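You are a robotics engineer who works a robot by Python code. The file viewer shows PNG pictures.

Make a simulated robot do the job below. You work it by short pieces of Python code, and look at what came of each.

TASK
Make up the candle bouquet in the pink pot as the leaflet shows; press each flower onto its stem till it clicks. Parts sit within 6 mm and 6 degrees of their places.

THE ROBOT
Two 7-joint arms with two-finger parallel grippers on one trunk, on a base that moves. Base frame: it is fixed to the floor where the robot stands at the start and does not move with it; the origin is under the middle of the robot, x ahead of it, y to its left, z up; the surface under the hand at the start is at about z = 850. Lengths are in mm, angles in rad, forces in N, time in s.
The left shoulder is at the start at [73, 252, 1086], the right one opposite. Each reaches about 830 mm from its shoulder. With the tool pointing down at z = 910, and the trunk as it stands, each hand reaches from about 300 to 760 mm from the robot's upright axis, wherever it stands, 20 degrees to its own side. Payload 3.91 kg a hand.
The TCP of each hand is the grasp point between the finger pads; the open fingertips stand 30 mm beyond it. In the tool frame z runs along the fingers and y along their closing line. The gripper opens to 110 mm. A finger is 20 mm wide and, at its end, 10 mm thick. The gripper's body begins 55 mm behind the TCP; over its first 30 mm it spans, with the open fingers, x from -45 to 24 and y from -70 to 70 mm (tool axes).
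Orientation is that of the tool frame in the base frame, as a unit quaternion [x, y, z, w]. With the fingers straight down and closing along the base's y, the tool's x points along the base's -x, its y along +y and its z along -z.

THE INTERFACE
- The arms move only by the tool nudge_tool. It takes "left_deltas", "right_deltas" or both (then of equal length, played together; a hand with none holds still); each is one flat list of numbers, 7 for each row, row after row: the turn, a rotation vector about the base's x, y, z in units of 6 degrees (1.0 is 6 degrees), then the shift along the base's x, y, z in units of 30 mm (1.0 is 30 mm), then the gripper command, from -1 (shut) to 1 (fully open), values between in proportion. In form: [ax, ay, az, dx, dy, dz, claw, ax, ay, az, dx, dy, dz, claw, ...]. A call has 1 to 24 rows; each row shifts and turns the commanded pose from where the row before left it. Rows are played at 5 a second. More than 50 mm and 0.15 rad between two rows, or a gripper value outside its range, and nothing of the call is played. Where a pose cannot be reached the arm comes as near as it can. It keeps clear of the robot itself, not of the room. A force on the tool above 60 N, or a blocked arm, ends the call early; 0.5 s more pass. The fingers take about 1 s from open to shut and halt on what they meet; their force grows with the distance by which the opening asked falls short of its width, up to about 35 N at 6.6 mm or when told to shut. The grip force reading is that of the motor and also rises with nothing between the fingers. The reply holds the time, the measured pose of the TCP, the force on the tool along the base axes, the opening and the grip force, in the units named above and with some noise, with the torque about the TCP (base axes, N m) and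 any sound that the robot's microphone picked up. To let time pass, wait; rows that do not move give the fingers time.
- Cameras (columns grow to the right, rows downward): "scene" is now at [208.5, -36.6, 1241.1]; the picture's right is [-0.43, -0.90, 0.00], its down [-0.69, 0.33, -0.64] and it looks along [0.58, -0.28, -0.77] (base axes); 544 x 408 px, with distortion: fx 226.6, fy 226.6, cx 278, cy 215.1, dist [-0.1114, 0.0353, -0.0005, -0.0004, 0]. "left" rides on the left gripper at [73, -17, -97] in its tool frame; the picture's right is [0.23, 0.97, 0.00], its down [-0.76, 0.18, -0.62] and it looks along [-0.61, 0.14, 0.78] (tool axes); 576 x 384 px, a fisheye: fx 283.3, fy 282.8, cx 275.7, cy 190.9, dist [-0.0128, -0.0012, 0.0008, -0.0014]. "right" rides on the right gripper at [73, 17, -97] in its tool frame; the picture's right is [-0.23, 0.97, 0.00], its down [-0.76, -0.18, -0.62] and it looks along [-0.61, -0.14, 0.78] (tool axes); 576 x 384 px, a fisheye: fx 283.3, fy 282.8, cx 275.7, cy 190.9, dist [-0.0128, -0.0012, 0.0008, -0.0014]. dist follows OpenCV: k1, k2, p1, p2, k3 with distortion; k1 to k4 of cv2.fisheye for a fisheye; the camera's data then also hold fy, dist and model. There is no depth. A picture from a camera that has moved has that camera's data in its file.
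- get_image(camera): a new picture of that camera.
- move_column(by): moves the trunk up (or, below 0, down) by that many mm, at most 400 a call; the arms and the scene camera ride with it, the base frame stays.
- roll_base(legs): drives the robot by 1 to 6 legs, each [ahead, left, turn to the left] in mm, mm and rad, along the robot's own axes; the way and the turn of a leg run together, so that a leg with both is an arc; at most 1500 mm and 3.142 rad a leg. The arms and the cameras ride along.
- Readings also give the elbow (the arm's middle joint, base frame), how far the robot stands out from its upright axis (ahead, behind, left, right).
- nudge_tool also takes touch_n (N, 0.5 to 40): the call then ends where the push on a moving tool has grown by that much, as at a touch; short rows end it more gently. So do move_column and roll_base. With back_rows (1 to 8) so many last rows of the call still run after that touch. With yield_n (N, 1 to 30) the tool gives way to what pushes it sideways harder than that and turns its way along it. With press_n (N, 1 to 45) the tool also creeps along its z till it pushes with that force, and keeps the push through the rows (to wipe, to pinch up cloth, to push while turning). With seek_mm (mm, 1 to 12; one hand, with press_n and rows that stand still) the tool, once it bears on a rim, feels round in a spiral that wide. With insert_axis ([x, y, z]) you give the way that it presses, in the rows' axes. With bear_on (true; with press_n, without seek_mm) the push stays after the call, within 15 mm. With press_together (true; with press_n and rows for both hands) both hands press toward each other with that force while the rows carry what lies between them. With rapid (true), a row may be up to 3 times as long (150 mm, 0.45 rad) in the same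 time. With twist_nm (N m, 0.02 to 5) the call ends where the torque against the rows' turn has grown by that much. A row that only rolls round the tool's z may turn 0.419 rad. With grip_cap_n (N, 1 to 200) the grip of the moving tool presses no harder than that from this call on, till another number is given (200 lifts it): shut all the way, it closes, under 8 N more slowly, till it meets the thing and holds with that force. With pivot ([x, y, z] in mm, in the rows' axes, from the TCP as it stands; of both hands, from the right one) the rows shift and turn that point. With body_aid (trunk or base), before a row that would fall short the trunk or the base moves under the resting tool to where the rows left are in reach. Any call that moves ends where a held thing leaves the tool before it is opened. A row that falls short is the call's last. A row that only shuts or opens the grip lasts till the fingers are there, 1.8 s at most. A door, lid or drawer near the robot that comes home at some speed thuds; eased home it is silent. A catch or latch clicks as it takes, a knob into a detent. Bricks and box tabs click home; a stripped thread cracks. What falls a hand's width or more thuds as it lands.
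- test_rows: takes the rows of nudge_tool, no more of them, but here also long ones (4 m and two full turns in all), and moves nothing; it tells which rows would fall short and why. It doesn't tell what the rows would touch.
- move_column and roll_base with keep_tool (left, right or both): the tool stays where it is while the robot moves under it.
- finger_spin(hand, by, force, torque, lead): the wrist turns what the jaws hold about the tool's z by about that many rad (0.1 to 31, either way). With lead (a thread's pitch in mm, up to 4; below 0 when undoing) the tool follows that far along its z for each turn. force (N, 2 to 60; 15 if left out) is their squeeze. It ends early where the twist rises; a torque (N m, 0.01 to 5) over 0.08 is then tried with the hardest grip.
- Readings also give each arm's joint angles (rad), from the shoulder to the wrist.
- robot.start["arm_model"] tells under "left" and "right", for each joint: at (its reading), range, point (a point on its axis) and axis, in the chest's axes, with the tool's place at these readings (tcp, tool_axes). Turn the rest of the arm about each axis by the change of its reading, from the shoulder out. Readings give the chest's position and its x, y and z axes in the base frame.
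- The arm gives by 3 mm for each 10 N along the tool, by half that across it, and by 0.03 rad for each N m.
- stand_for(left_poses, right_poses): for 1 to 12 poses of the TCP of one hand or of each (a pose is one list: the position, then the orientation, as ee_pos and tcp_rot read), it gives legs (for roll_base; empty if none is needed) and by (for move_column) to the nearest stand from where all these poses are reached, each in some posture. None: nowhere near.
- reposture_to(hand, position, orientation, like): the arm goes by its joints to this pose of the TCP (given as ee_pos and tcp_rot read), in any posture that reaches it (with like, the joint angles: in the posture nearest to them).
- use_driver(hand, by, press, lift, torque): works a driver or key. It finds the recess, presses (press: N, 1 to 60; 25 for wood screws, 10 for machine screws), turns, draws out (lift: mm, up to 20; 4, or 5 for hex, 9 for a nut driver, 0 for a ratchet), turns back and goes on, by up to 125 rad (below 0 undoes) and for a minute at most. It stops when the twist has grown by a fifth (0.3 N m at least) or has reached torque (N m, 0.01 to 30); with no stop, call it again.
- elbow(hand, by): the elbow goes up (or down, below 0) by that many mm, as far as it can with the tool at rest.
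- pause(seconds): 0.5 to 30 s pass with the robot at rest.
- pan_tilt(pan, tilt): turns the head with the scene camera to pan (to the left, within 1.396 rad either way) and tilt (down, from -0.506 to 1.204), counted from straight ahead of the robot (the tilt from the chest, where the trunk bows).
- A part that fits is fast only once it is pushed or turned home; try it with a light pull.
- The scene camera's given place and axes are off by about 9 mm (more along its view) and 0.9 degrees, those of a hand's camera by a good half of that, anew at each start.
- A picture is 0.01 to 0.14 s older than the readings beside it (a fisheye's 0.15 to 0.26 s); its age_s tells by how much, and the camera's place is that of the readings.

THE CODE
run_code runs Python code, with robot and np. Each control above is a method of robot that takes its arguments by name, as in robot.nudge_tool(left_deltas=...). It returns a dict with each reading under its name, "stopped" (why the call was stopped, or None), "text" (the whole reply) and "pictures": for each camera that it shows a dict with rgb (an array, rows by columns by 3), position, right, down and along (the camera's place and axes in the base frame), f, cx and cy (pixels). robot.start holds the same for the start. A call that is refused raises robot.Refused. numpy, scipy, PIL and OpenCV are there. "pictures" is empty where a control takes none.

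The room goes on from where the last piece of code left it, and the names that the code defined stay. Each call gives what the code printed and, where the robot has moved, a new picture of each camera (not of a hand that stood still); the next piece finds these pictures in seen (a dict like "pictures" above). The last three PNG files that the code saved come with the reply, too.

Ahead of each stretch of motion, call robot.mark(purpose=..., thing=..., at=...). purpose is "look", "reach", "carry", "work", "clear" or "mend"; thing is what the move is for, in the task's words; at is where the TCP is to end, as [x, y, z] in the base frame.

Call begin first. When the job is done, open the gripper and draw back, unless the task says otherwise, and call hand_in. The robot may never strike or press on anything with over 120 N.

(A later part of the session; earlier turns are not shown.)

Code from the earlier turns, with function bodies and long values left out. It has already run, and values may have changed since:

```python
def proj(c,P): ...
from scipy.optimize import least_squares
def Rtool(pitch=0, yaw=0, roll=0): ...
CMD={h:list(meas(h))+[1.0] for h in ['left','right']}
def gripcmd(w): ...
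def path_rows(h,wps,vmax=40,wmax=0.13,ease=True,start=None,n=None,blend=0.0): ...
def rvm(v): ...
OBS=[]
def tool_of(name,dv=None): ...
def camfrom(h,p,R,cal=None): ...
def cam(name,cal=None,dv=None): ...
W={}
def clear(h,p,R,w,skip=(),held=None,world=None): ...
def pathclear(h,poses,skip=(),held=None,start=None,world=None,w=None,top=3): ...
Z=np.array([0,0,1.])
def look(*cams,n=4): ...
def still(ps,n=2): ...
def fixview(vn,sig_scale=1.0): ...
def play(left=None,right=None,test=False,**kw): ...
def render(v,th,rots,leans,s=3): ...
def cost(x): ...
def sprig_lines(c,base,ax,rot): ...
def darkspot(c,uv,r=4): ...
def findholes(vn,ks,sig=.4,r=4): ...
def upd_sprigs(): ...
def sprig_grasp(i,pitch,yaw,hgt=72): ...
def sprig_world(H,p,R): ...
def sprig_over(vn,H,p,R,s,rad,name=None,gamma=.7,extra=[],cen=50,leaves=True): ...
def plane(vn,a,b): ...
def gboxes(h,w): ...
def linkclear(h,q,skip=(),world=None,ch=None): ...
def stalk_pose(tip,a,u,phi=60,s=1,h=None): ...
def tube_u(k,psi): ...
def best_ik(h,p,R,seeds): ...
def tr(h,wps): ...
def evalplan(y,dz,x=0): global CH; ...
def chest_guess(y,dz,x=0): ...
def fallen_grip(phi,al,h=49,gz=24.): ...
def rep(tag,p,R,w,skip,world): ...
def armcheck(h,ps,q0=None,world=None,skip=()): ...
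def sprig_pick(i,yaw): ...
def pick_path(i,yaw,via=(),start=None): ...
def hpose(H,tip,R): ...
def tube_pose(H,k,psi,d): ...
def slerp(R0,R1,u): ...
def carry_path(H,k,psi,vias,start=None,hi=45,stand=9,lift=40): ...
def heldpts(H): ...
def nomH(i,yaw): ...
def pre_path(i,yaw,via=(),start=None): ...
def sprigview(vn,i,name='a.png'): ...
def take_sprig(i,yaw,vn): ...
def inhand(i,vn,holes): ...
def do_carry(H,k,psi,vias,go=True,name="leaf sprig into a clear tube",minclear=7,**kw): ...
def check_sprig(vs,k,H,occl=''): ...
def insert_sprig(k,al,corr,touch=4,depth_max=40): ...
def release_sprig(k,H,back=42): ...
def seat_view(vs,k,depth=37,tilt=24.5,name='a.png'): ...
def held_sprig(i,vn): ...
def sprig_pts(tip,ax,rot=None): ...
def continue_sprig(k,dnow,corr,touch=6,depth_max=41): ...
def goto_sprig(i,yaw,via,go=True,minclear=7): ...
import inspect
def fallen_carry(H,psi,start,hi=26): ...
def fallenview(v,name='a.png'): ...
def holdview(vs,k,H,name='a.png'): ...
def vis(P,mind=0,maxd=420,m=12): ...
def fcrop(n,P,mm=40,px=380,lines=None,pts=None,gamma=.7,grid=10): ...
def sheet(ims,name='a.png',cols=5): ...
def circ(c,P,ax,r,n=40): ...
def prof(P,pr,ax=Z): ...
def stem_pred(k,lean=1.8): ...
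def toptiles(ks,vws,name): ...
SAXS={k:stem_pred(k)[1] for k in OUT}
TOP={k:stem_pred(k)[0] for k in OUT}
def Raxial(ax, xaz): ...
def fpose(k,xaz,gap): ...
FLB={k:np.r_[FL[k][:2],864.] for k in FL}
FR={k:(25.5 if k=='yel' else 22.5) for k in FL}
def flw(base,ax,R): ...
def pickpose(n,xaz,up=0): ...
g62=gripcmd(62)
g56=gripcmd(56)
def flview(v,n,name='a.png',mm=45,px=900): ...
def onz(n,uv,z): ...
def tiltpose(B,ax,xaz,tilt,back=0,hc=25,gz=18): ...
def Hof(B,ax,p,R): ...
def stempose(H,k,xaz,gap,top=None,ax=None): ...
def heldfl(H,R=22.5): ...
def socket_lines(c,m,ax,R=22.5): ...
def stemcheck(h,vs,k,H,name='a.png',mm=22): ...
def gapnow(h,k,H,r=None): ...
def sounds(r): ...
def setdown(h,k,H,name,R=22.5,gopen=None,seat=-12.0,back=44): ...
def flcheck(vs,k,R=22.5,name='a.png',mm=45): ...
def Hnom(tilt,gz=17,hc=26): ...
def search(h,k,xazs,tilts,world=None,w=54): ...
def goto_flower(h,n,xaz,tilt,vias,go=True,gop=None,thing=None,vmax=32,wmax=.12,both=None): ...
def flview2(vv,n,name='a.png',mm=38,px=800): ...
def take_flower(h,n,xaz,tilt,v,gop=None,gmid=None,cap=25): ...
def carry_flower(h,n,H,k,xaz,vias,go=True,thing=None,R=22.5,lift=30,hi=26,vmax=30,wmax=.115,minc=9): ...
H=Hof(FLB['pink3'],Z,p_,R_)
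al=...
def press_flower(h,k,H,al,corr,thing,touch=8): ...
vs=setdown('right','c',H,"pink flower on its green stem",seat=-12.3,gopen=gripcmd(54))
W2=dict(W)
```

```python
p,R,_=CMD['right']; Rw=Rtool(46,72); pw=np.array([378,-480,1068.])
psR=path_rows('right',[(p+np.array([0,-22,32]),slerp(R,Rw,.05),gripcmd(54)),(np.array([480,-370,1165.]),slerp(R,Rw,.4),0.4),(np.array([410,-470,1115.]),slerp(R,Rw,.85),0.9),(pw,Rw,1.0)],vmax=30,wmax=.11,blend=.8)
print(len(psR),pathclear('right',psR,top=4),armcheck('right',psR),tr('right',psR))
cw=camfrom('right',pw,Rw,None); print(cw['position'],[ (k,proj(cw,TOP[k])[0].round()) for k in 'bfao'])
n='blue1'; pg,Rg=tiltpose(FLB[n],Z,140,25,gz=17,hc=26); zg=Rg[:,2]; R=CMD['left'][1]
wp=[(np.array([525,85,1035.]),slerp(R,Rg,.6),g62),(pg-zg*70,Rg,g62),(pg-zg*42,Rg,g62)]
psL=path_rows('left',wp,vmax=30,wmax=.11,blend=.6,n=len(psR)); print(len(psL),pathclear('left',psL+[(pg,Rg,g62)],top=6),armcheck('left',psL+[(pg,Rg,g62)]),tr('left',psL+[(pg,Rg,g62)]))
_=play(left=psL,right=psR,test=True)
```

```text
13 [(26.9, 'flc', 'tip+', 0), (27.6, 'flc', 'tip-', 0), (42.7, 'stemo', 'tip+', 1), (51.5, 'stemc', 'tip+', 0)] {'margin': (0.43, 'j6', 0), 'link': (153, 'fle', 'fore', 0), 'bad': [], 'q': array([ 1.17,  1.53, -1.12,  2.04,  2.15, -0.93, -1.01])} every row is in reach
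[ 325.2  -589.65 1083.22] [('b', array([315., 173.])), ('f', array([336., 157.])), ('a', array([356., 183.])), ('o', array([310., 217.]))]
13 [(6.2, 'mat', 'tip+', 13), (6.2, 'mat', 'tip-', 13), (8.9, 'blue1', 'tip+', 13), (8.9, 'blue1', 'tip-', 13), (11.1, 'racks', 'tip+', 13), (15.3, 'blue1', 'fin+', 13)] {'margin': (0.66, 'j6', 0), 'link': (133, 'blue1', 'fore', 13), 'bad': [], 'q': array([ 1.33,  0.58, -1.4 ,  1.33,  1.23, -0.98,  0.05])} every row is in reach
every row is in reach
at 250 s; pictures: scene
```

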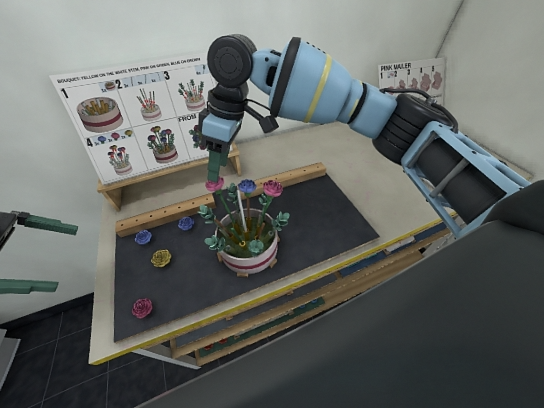

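```python
XB1=150; pg,Rg=tiltpose(FLB[n],Z,XB1,25,gz=17,hc=26); zg=Rg[:,2]
wp=[(np.array([525,85,1035.]),slerp(R,Rg,.6),g62),(pg-zg*70,Rg,g62),(pg-zg*42,Rg,g62)]
psL=path_rows('left',wp,vmax=30,wmax=.11,blend=.6,n=14); psR=psR+[psR[-1]]
print(pathclear('left',psL+[(pg,Rg,g62)],top=6),armcheck('left',psL+[(pg,Rg,g62)]),tr('left',psL+[(pg,Rg,g62)]))
robot.mark(purpose="reach",thing="blue candle flower (left hand; the right draws clear)",at=[float(x) for x in pg])
r=play(left=still(psL,2),right=still(psR,2)); print(sounds(r))
vs=look('right','left','scene'); v=vs[1]
findholes(v,['s%d'%j for j in range(1,8)],r=4)
if any(o[0]==v for o in OBS): print(fixview(v))
flview2([v,vs[2]],n)
```

```text
[(6.2, 'mat', 'tip+', 14), (6.2, 'mat', 'tip-', 14), (8.6, 'blue1', 'tip+', 14), (8.6, 'blue1', 'tip-', 14), (15.3, 'blue1', 'fin-', 14), (15.6, 'racks', 'tip+', 14)] {'margin': (0.67, 'j6', 0), 'link': (132, 'yel', 'fore', 14), 'bad': [], 'q': array([ 1.33,  0.58, -1.42,  1.37,  1.11, -1.  ,  0.31])} every row is in reach
t 253.5 stopped: None
left pos [573.6  36.8 943.8] cmd-err [-0.87  1.08  2.13] rot err [-0.08 -0.11 -0.3 ] F [-0.2, 0.3, -0.2] M [0.01, 0.01, -0.01] w 62.1 gf 0.1 q [1.466, 0.668, -1.539, 1.51, 1.19, -1.0, 0.389]
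right pos [ 375.2 -480.3 1067.2] cmd-err [-2.8 -0.3 -0.8] rot err [-0.11  0.01 -0.31] F [-0.5, -0.4, -0.1] M [0.0, 0.04, 0.04] w 108.5 gf 0.0 q [1.012, 1.531, -0.97, 2.044, 2.14, -0.925, -1.005]
  >> left joints allow a turn about the tool's z of: [3.491, -3.665]
  >> right joints allow a turn about the tool's z of: [4.014, -1.92]
[]
views ['R77', 'L77', 'S77']
L77 {'s1': (1.3, 0.8), 's2': (1.5, 1.0), 's3': (0.7, 1.5), 's4': (0.9, 1.5), 's7': (0.6, 1.2)}
[-0.29 -0.88 -0.9   0.05  0.01 -0.06]
at 254 s; pictures: scene, right, left, a.png
```

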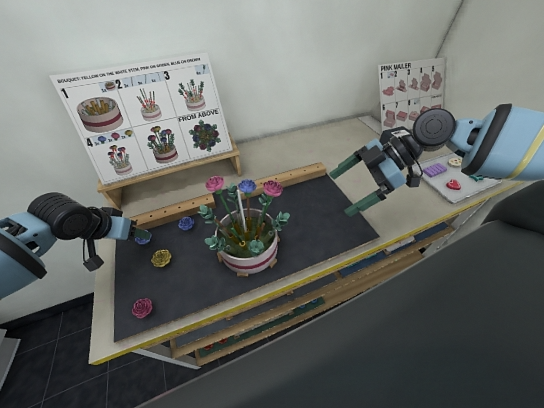

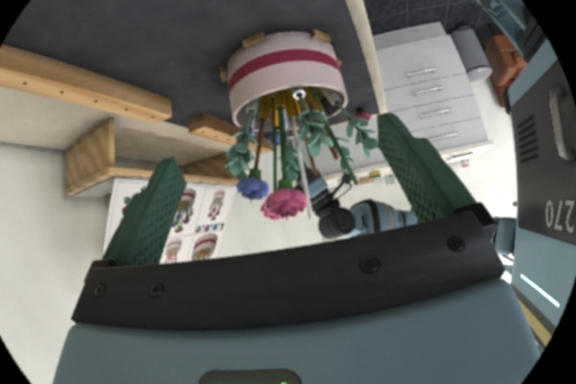

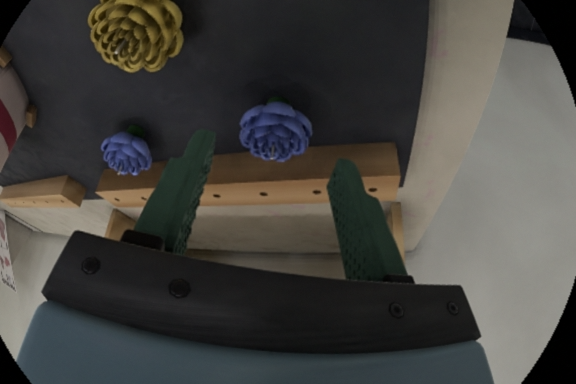

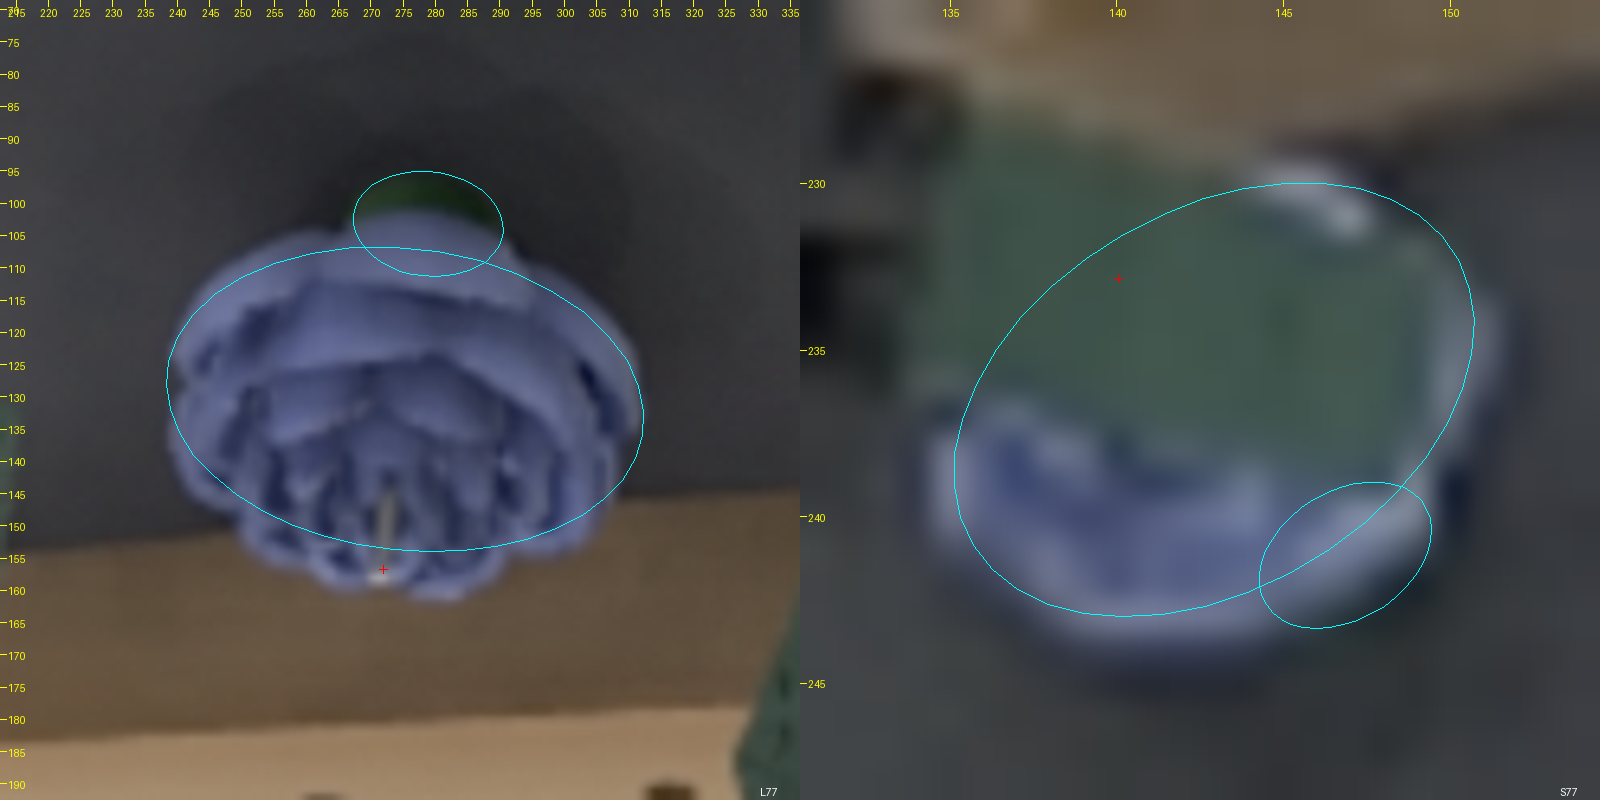

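```python
gv=take_flower('left','blue1',XB1,25,vs[1])
```

```text
actual-cmd [-0.9   0.13  1.61]
t 255.9 stopped: None
left pos [591.   28.3 904.4] cmd-err [1.15 1.46 0.79] rot err [-0.06 -0.   -0.3 ] F [0.8, 0.0, 0.1] M [-0.04, 0.02, 0.01] w 43.3 gf 20.5 q [1.424, 0.583, -1.569, 1.354, 1.194, -0.92, 0.335]
  >> left joints allow a turn about the tool's z of: [3.316, -2.793]
[]
views ['R78', 'L78', 'S78']
L78 {'s1': (1.8, -1.9), 's2': (0.8, 0.6), 's3': (1.3, -0.5), 's6': (1.2, -0.0), 's7': (1.3, -0.0)}
[-0.34 -0.71  0.45  0.02 -0.01 -0.1 ]
at 256 s; pictures: scene, left, a.png
```

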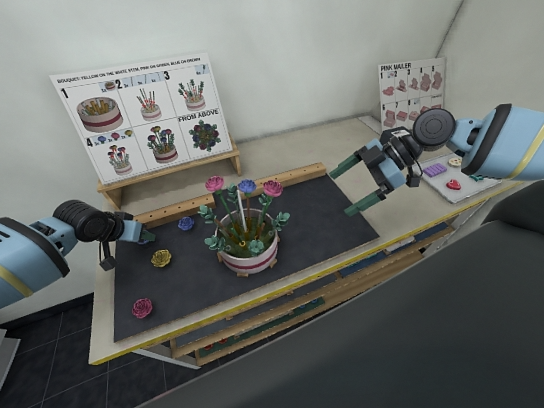

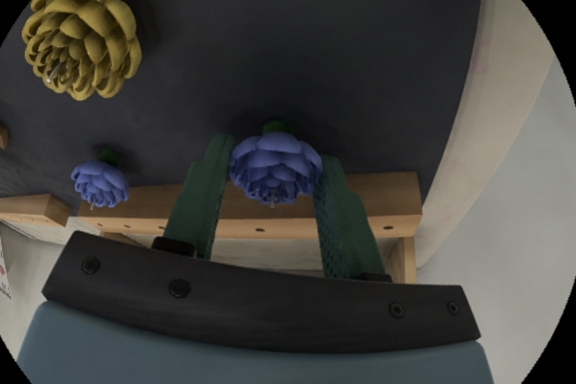

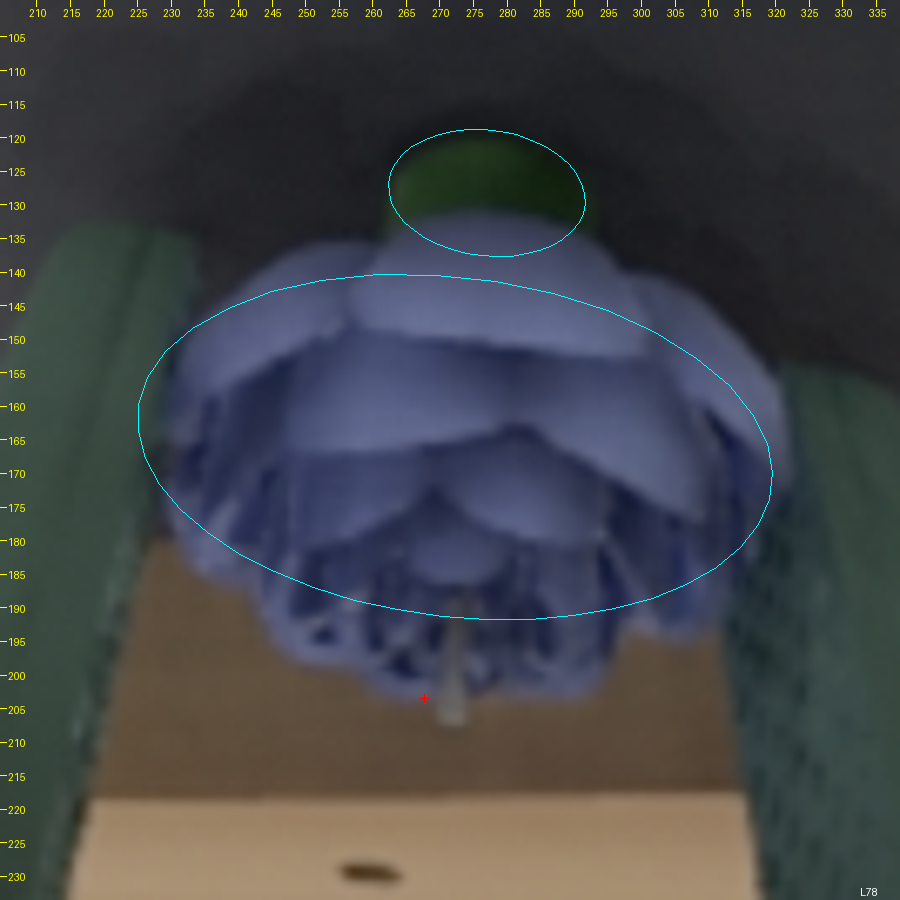

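```python
def fitH(v,H,us,uw,sig=(.6,.6)):
    c=cam(v); p,R=tool_of(v)
    def mk(d):
        ax=rvm(np.radians(np.r_[d[3],d[4],0]))@H['ax']; cen=H['tip']+H['ax']*25+d[:3]; return dict(tip=cen-ax*25,ax=ax)
    def f(d):
        h=mk(d); a=proj(c,p+R@h['tip'])[0]; b=proj(c,p+R@(h['tip']+h['ax']*43.3))[0]
        return np.r_[(a-us)/sig[0],(b-uw)/sig[1],d[0]/1.,d[1]/3,d[2]/1.,d[3]/4,d[4]/1.5]
    s=least_squares(f,np.zeros(5)); print('fitH',s.x,s.fun[:4]); return mk(s.x)
p_,R_=tool_of(gv); H=Hof(FLB['blue1'],Z,p_,R_); print(H,H['tip']+25*H['ax']); CMD['left'][0]=p_; W.pop('blue1')
H=fitH(gv,H,np.array([277.2,128.8]),np.array([271.8,205.5])); print(H,H['tip']+25*H['ax'])
vs=carry_flower('left','blue1',H,'b',178,[([555,-20,1010],.3),([480,-110,1095],.8)],thing="blue flower to a brown stem")
if vs: al,lat=stemcheck('left',vs,'b',H)
```

```text
{'tip': array([12.37, -1.45, 41.36]), 'ax': array([-0.42, -0.  , -0.91])} [ 1.77 -1.46 18.72]
fitH [-0.16  1.18 -0.41  2.73  0.68] [ 0.02  0.23 -0.04 -0.29]
{'tip': array([12.48, -1.35, 40.8 ]), 'ax': array([-0.43,  0.04, -0.9 ])} [ 1.61 -0.28 18.31]
13 [(18.5, 'racks', 'tip+', 0), (24.5, 'stemb', 'tip-', 12), (24.6, 'flc', 'tip-', 11), (24.6, 'racks', 'held', 0), (27.0, 'stemb', 'tip+', 12)] {'margin': (0.55, 'j6', 11), 'link': (122, 'stema', 'fore', 13), 'bad': [], 'q': array([ 1.62,  0.3 , -1.51,  1.89,  1.  , -1.4 ,  1.65])} every row is in reach [ 446.15 -164.68 1090.23]
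t 259.0 stopped: None
left pos [ 445.6 -169.1 1072.6] cmd-err [-0.34  0.69 -0.38] rot err [-0.05  0.25  0.04] F [0.4, 0.3, -0.3] M [0.02, 0.03, -0.01] w 43.3 gf 21.3 q [1.62, 0.316, -1.457, 1.906, 1.033, -1.445, 1.625]
  >> left joints allow a turn about the tool's z of: [4.887, -2.094]
[] [(141.50275636385146, 'stema', 'fore')]
views ['R79', 'L79', 'S79']
gap 8.223922918027084 lat [-0.18  0.38 -0.11] axis err [ 0.07 -0.14  0.04]
at 259 s; pictures: scene, left, a.png
```

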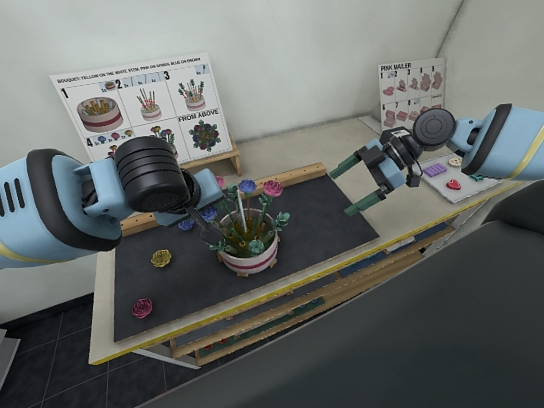

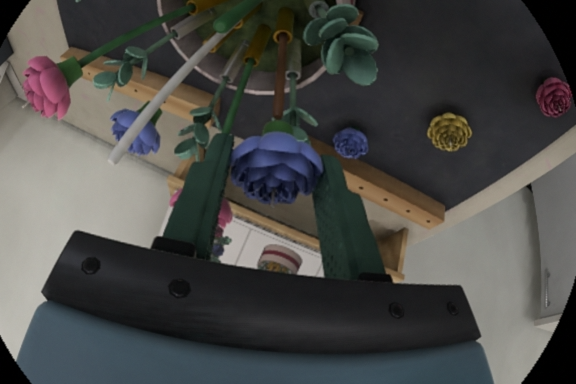

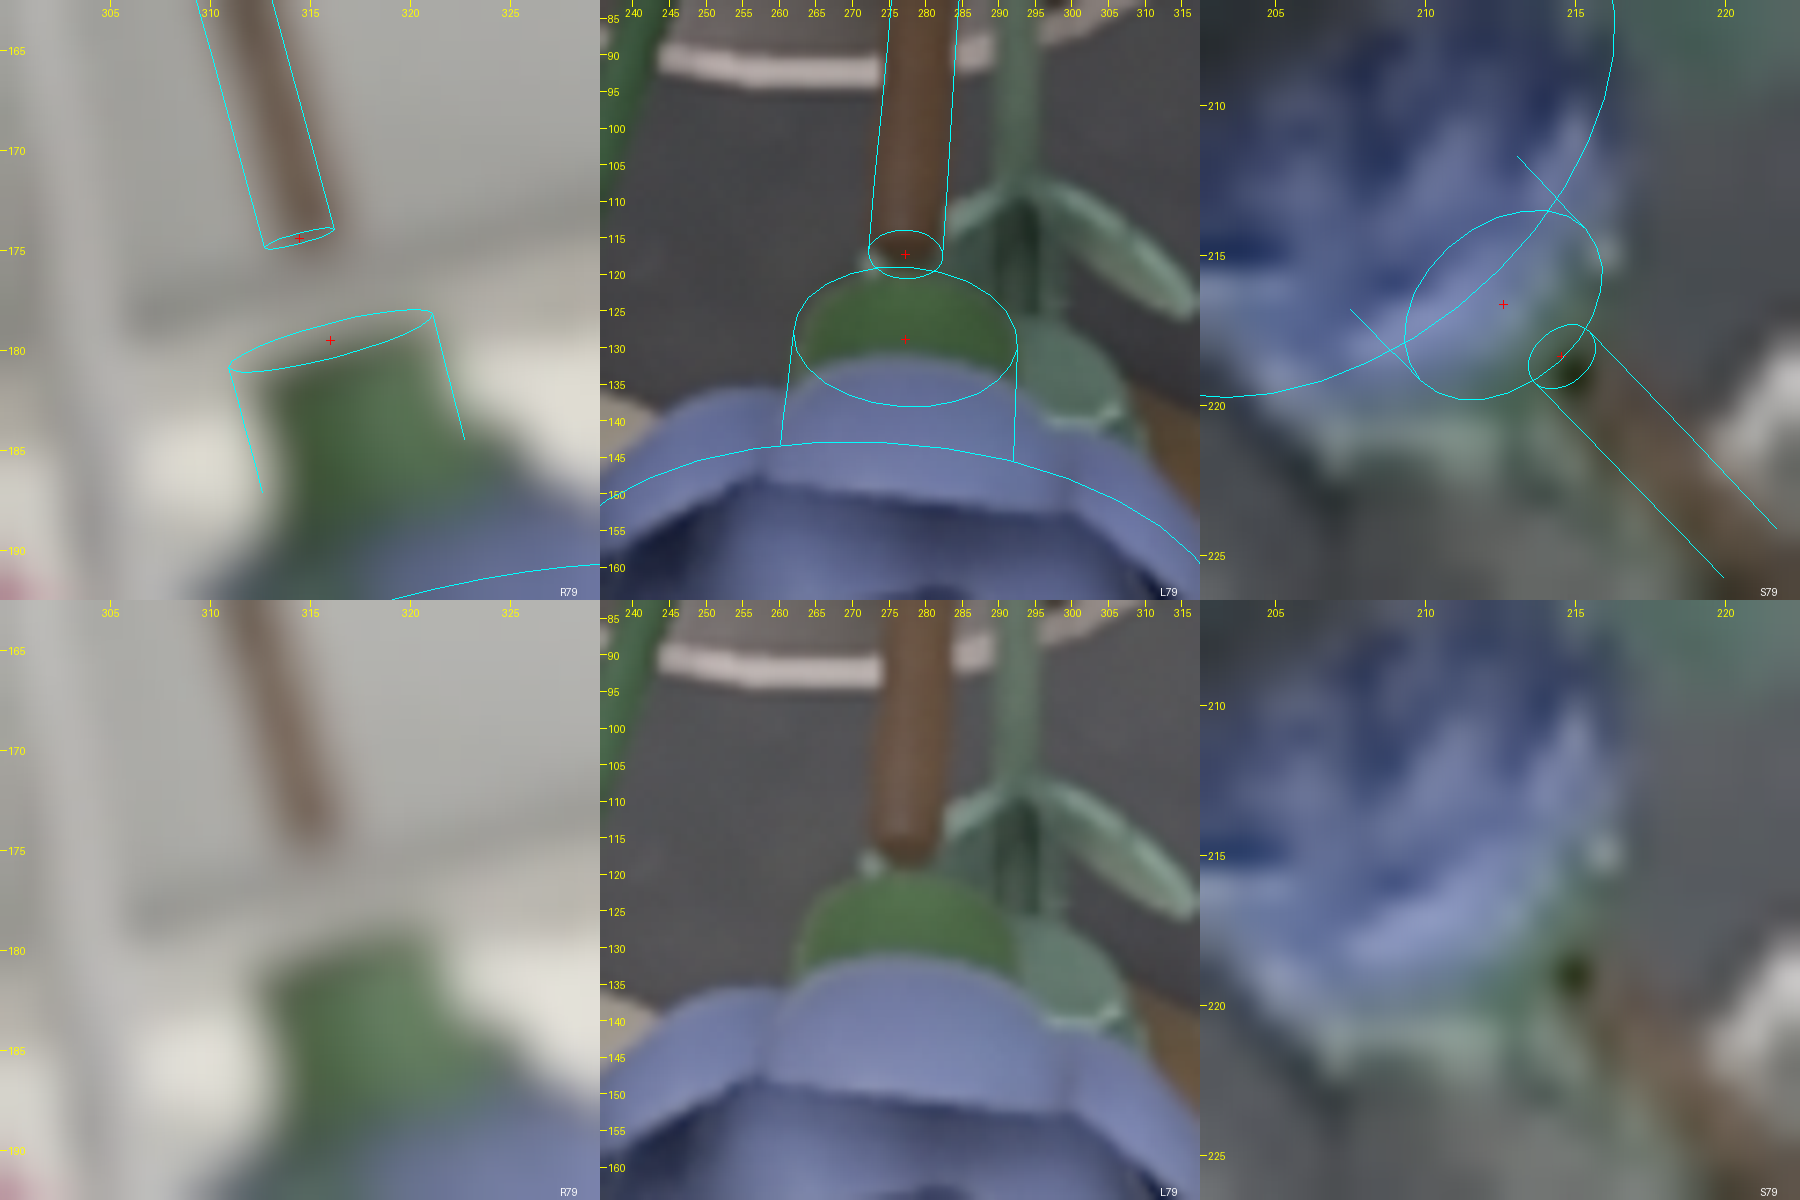

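```python
def press_flower(h,k,H,al,corr,thing,touch=8):
    ax=SAXS[k]; p0,R0_,_=CMD[h]; corr=np.array(corr,float); corr-=ax*(corr@ax); D=al+12
    dn=[2,6,11,D-4,D-2,D,D+2,D+4,D+6,D+7.5,D+9]; E=dn[-1]
    ps=[(p0+corr-ax*s,R0_,-1) for s in dn]+[(p0+corr-ax*(E-s),R0_,-1) for s in [5,12,17,18,18,18]]
    robot.mark(purpose="work",thing=thing,at=[float(x) for x in p0+corr-ax*D])
    r=play(**{h:ps},touch_n=touch,back_rows=6); print(gapnow(h,k,H),sounds(r))
    vs=look('right','left','scene'); CMD[h][0]=tool_of(vs[0 if h=='right' else 1])[0]; stemcheck(h,vs,k,H); return vs
vs=press_flower('left','b',H,al,[.3,-.3,0],"press the blue flower onto the brown stem till it clicks, then a light pull")
```

```text
t 262.7 stopped: None
left pos [ 446.5 -172.5 1069.9] cmd-err [0.38 0.75 7.61] rot err [-0.02  0.02 -0.04] F [-0.8, -0.9, 0.2] M [-0.17, 0.05, -0.03] w 43.3 gf 20.8 q [1.607, 0.312, -1.452, 1.902, 1.021, -1.447, 1.62]
  >> left joints allow a turn about the tool's z of: [4.887, -2.094]
  >> a touch in row 9; it went on from row 12
  >> heard: snap
  (re-synced left )
(np.float64(4.444338556920309), array([ 0.42, -1.07,  0.31])) ['heard: snap']
views ['R80', 'L80', 'S80']
gap 4.699699143567472 lat [ 0.46 -1.32  0.39] axis err [ 0.06 -0.05  0.01]
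at 263 s; pictures: scene, a.png
```

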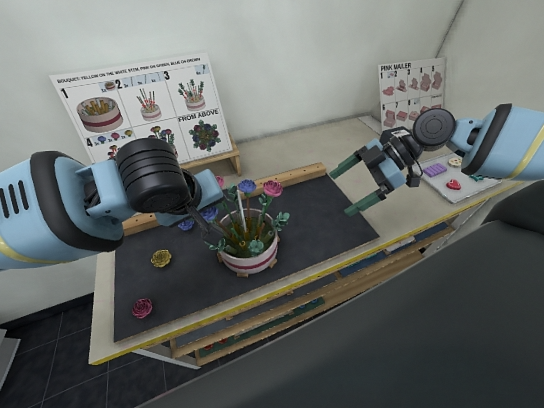

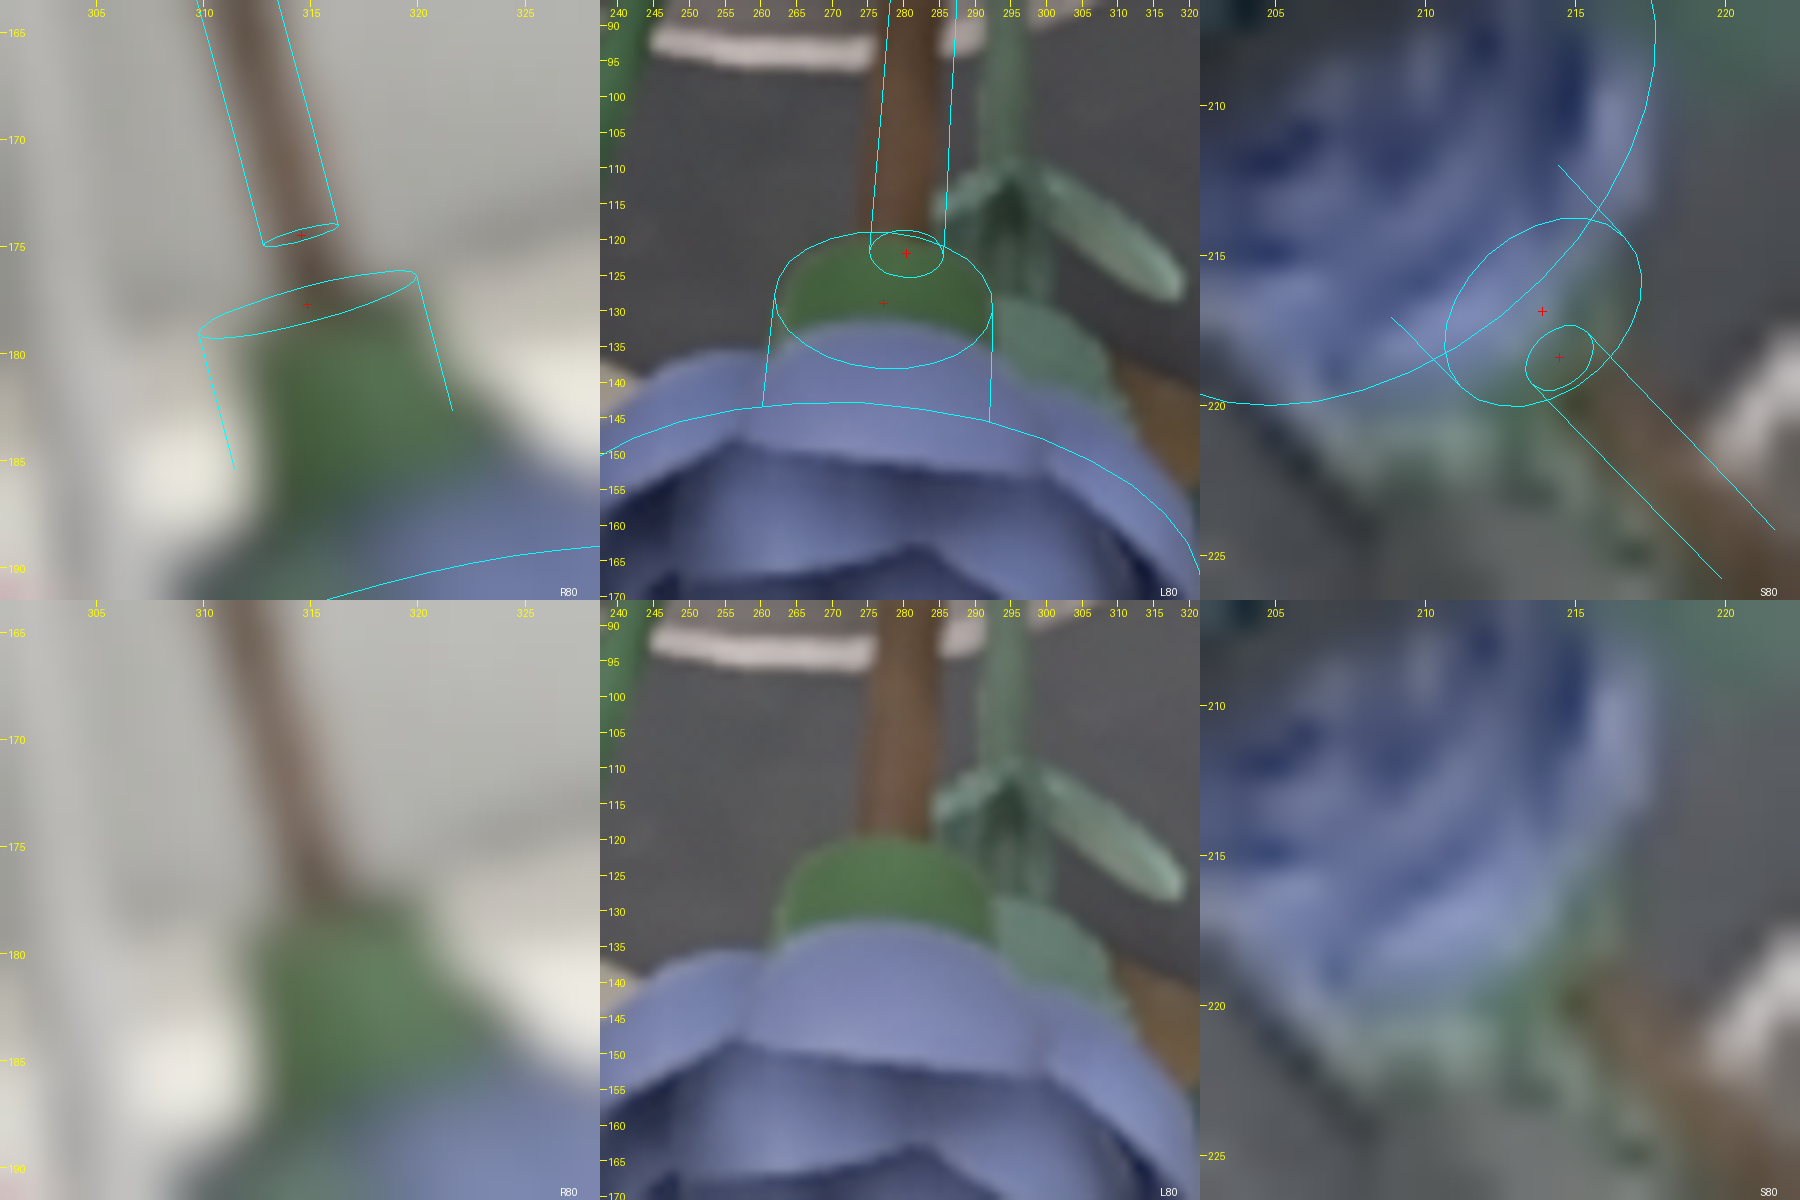

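```python
def setdown(h,k,H,name,R=22.5,gopen=None,seat=-12.0,back=44,corr=(0,0,0)):
    gopen=g56 if gopen is None else gopen
    ax=SAXS[k]; p0,R0_,_=CMD[h]; g,l=gapnow(h,k,H); D=g-seat; z=R0_[:,2]; corr=np.array(corr,float)
    ps=[(p0+corr-ax*s,R0_,-1) for s in [4,D*.6,D-3,D-1,D+1,D+2.5]]
    r=play(**{h:ps},touch_n=3.5); g2,l2=gapnow(h,k,H); print('seated at',g2,l2,sounds(r))
    if g2>seat+2.5: print('NOT DOWN'); return None
    p0,R0_,_=CMD[h]; p1=p0+ax*.5
    robot.mark(purpose="clear",thing=name,at=[float(x) for x in p1-z*back])
    ps=[(p1,R0_,gopen),(p1,R0_,gopen),(p1-z*8,R0_,gopen),(p1-z*24,R0_,gopen),(p1-z*(back-6),R0_,gopen),(p1-z*back,R0_,gopen),(p1-z*back,R0_,gopen)]
    r=play(**{h:ps}); print(sounds(r)); W['fl'+k]=flw(TOP[k]-SAXS[k]*12,SAXS[k],R)
    return look('right','left','scene')
vs=setdown('left','b',H,"blue flower on its brown stem",seat=-12.3,gopen=gripcmd(54),corr=(0,-.7,.2))
if vs: flcheck(vs,'b')
```

```text
t 264.8 stopped: stopped in row 6 (left hand): the force on the tool changed by as much as was asked; the commanded pose now lies on the row's line, as far along as the tool got
left pos [ 445.2 -176.9 1054.2] cmd-err [-0.98  1.26  2.26] rot err [ 0.22 -0.13 -0.09] F [-0.7, -0.2, 1.2] M [-0.02, 0.0, -0.02] w 43.3 gf 21.1 q [1.583, 0.295, -1.473, 1.888, 0.983, -1.438, 1.63]
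  >> left joints allow a turn about the tool's z of: [5.061, -2.094]
  >> stopped in row 6 (left hand): the force on the tool changed by as much as was asked; the commanded pose now lies on the row's line, as far along as the tool got
  (re-synced left )
seated at -11.696106093893434 [-0.01 -0.96  0.29] []
t 266.7 stopped: None
left pos [ 427.7 -167.7 1092.7] cmd-err [ 0.78 -1.25 -0.76] rot err [ 0.23  0.01 -0.1 ] F [-1.0, 0.5, -0.1] M [0.01, -0.01, 0.01] w 54.3 gf 0.0 q [1.632, 0.323, -1.412, 1.977, 1.054, -1.518, 1.66]
  >> left joints allow a turn about the tool's z of: [4.887, -1.745]
[]
views ['R81', 'L81', 'S81']
at 267 s; pictures: scene, left, a.png
```

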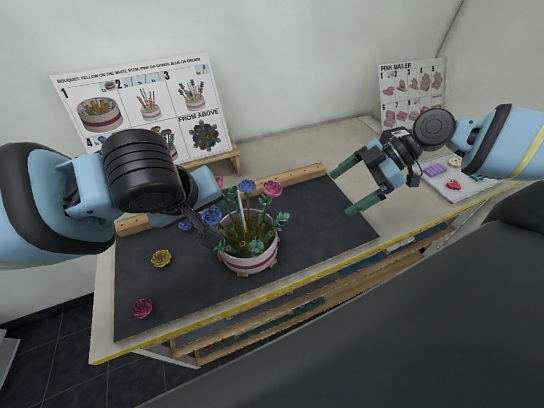

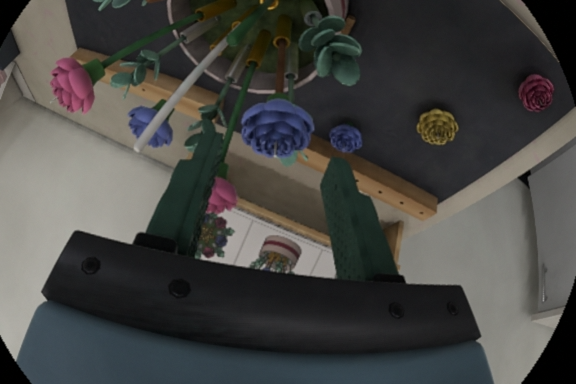

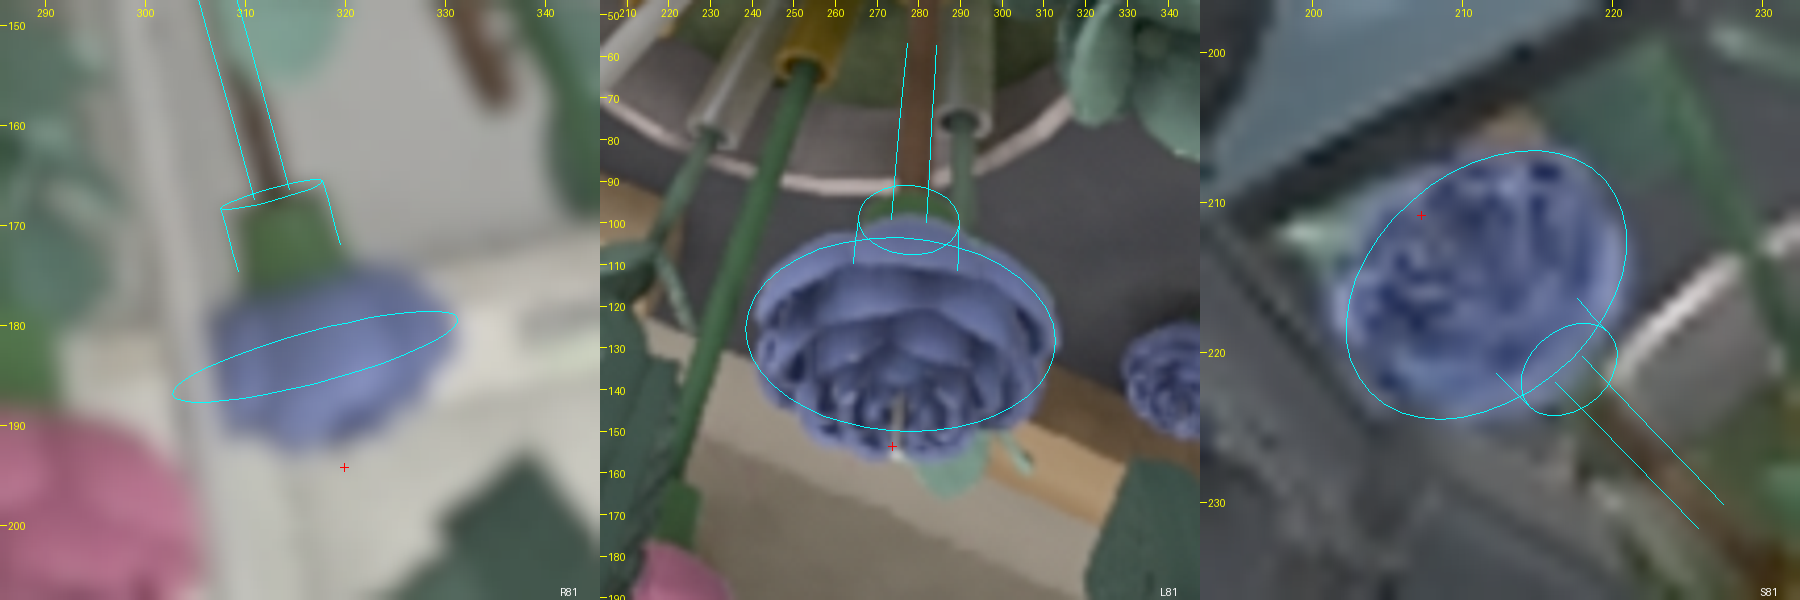

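```python
p,R,_=CMD['left']
for xaz in (115,130,145,160):
    pg,Rg=tiltpose(FLB['blue2'],Z,xaz,25,gz=17,hc=26); print(xaz,[(round(float(x[0]),1),)+x[1:] for x in clear('left',pg,Rg,62,skip=['blue2']) if x[1]!='mat'][:3])
XB2=135
vs=goto_flower('left','blue2',XB2,25,[(p+np.array([0,40,22]),.08),([510,-60,1075],.55)],thing="blue candle flower")
```

```text
115 [(5.5, 'racks', 'tip+'), (13.7, 'racks', 'fin+'), (31.5, 'sprB', 'upper')]
130 [(8.1, 'racks', 'tip+'), (19.0, 'racks', 'fin+'), (27.4, 'sprB', 'upper')]
145 [(13.7, 'racks', 'tip+'), (21.2, 'sprB', 'upper'), (25.5, 'racks', 'fin+')]
160 [(7.4, 'sprB', 'upper'), (21.5, 'racks', 'tip+'), (24.2, 'sprB', 'body')]
11 [(6.2, 'mat', 'tip+', 11), (6.2, 'mat', 'tip-', 11), (8.7, 'blue2', 'tip+', 11), (8.7, 'blue2', 'tip-', 11), (9.6, 'racks', 'tip+', 11), (15.3, 'blue2', 'fin+', 11)] {'margin': (0.47, 'j4', 1), 'link': (70, 'sprB', 'fore', 11), 'bad': [], 'q': array([ 1.4 ,  0.32, -1.52,  1.21,  1.21, -0.97,  0.15])} every row is in reach
t 269.4 stopped: None
left pos [573.2 -86.6 942.1] cmd-err [-0.8  -1.55  0.43] rot err [ 0.15 -0.09 -0.37] F [-0.2, 0.2, -0.3] M [-0.01, 0.0, -0.01] w 62.2 gf 0.1 q [1.452, 0.398, -1.508, 1.358, 1.22, -1.033, 0.208]
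  >> left joints allow a turn about the tool's z of: [3.142, -3.491]
[] [(98.0280202208476, 'sprB', 'fore')]
views ['R82', 'L82', 'S82']
L82 {'g3': (-0.7, -1.8), 'g6': (-0.3, 1.5), 's1': (0.8, -0.3), 's2': (0.9, -0.1), 's3': (0.8, 0.4), 's4': (0.8, 0.5), 's5': (-1.0, 0.7), 's6': (0.7, 0.4), 's7': (0.4, -0.1)}
[ 0.25 -0.6  -0.47  0.05  0.    0.02]
at 269 s; pictures: scene, left, a.png
```

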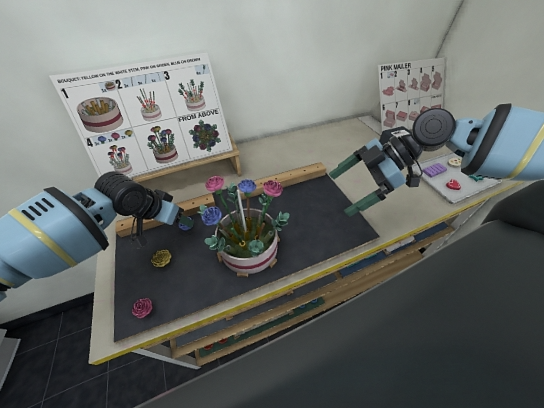

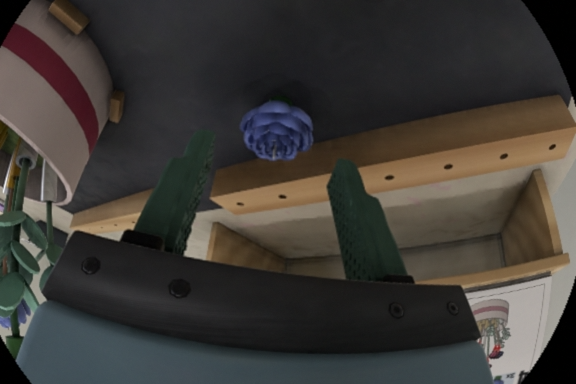

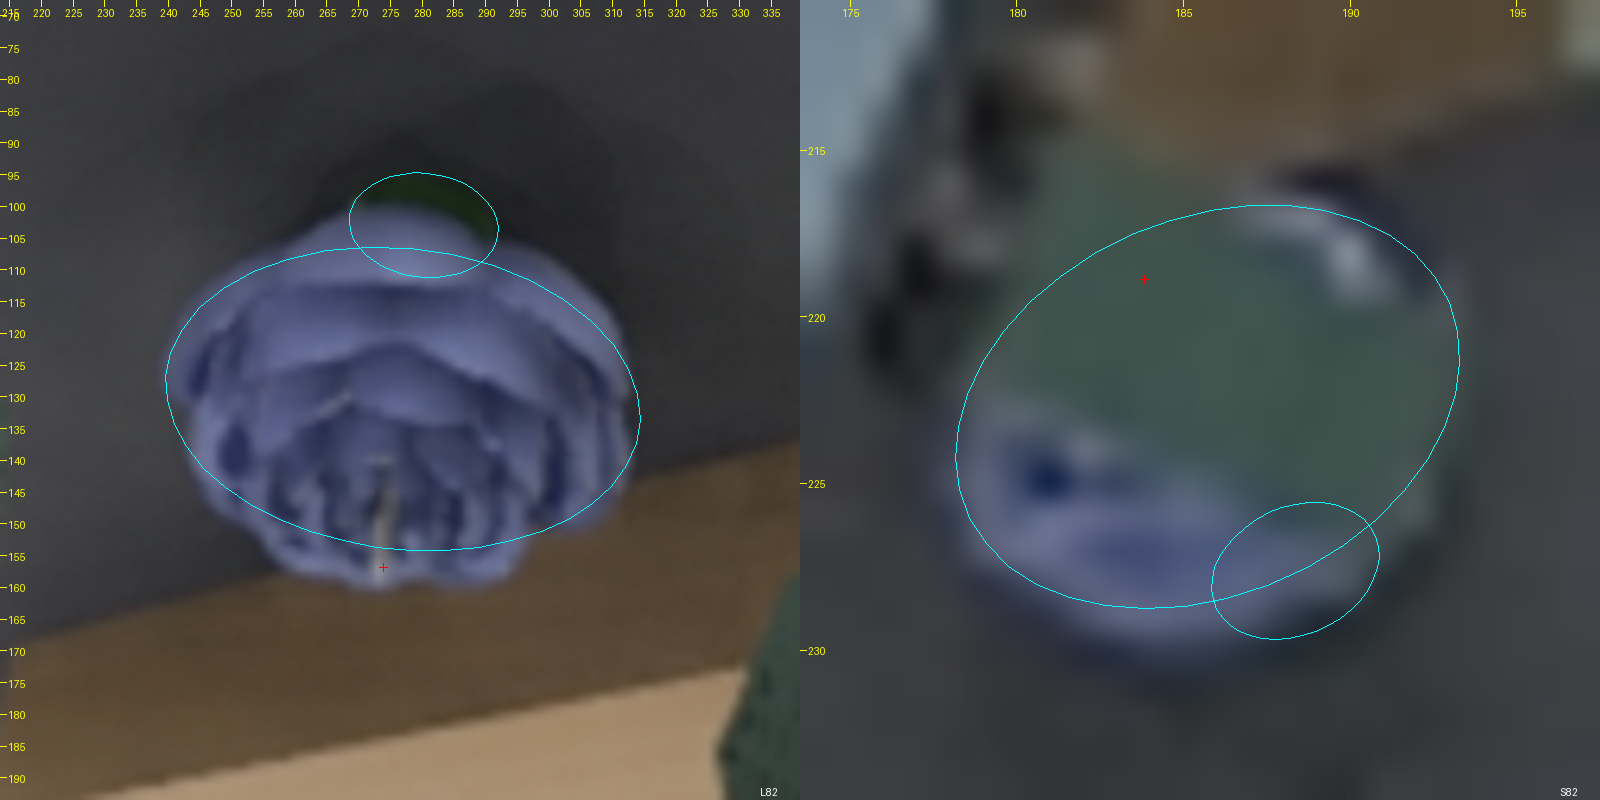

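```python
gv=take_flower('left','blue2',XB2,25,vs[1])
```

```text
actual-cmd [-0.52 -1.44  0.87]
t 271.6 stopped: None
left pos [587.2 -97.8 903.1] cmd-err [ 0.65 -0.2  -0.51] rot err [ 0.11 -0.07 -0.17] F [-0.6, -0.4, 1.6] M [0.0, 0.05, 0.01] w 42.5 gf 20.3 q [1.407, 0.316, -1.532, 1.197, 1.225, -0.958, 0.141]
  >> left joints allow a turn about the tool's z of: [3.142, -3.491]
[]
views ['R83', 'L83', 'S83']
L83 {'g2': (-1.0, -0.5), 's2': (-0.3, -0.8), 's3': (-0.4, 0.1), 's4': (0.0, 0.3), 's6': (0.5, 0.2), 's7': (0.2, -0.2)}
[-0.23 -0.03  0.13  0.   -0.    0.06]
at 272 s; pictures: scene, left, a.png
```

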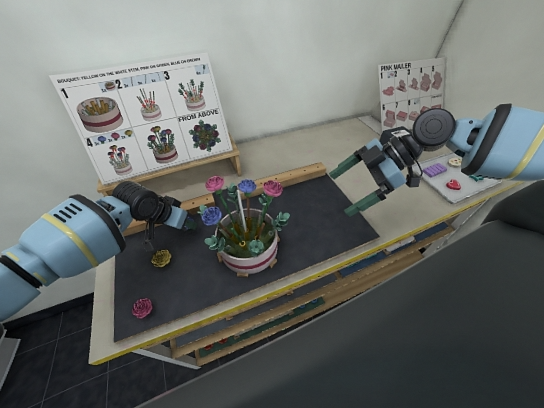

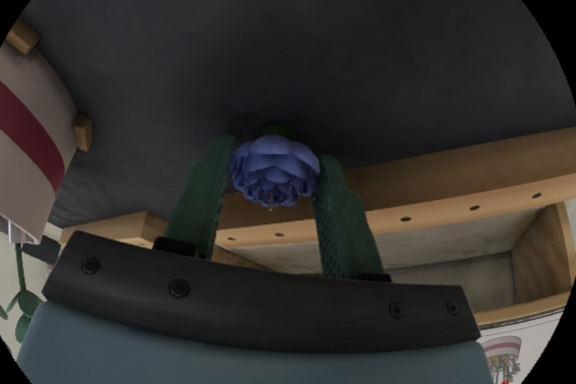

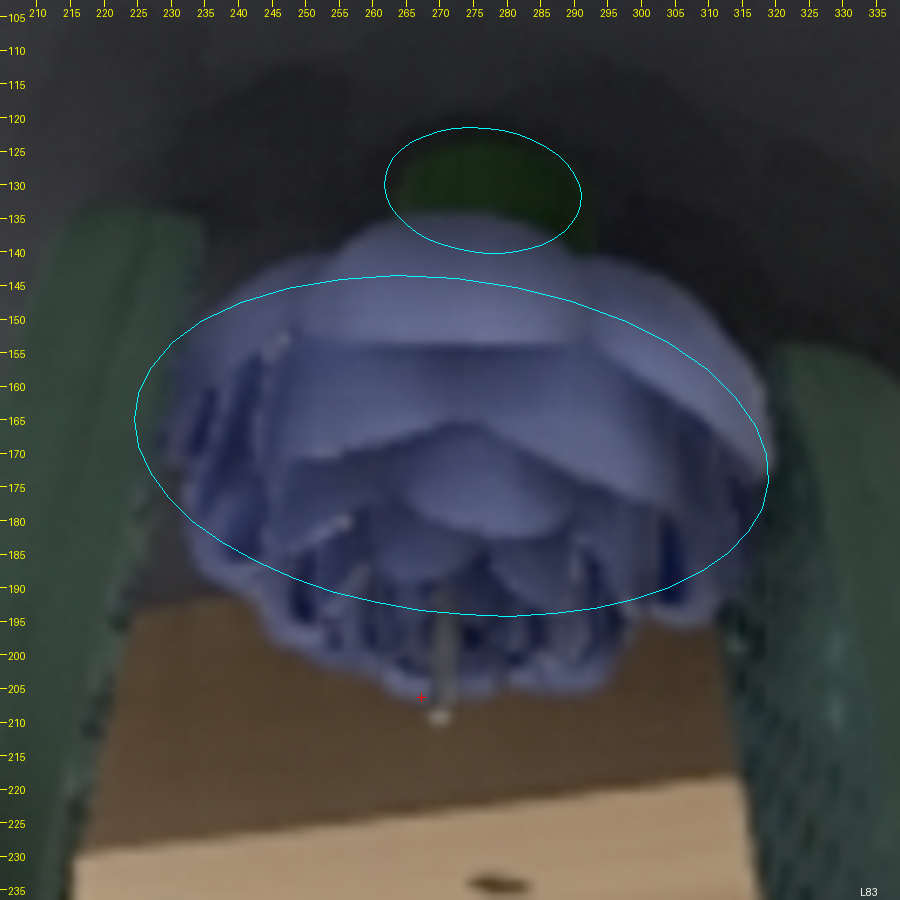

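```python
p_,R_=tool_of(gv); H=Hof(FLB['blue2'],Z,p_,R_); CMD['left'][0]=p_; W.pop('blue2')
H=fitH(gv,H,np.array([278.2,131.8]),np.array([269.8,208.6])); print(H,H['tip']+25*H['ax'])
vs=carry_flower('left','blue2',H,'f',114,[([545,-70,1020],.2),([440,-130,1135],.6),([378,-235,1130],.95)],thing="blue flower to a brown stem",hi=30,vmax=32)
if vs: al,lat=stemcheck('left',vs,'f',H)
```

```text
fitH [-0.23  1.15 -0.55  0.53  0.95] [-0.06  0.28  0.03 -0.38]
{'tip': array([11.19, -0.53, 40.11]), 'ax': array([-0.44,  0.01, -0.9 ])} [ 0.27 -0.26 17.62]
17 [(15.1, 'racks', 'tip+', 0), (24.6, 'stemf', 'tip-', 16), (24.9, 'racks', 'held', 0), (25.6, 'stemf', 'tip+', 16), (27.0, 'fle', 'tip+', 16)] {'margin': (0.42, 'j2', 15), 'link': (80, 'sprB', 'fore', 0), 'bad': [], 'q': array([ 1.76,  0.03, -1.67,  1.84,  1.04, -1.32,  0.69])} every row is in reach [ 373.21 -277.81 1092.88]
t 275.5 stopped: None
left pos [ 378.3 -273.7 1071.4] cmd-err [-0.44  1.21 -0.39] rot err [-0.34 -0.09  0.01] F [0.6, 0.1, -0.1] M [-0.01, -0.01, -0.02] w 42.5 gf 20.6 q [1.744, 0.031, -1.602, 1.861, 1.045, -1.384, 0.674]
  >> left joints allow a turn about the tool's z of: [3.84, -2.967]
[] [(140.10393678434633, 'stema', 'fore')]
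views ['R84', 'L84', 'S84']
gap 7.468512430671709 lat [-0.68  1.22 -0.01] axis err [0.32 0.17 0.11]
at 276 s; pictures: scene, left, a.png
```

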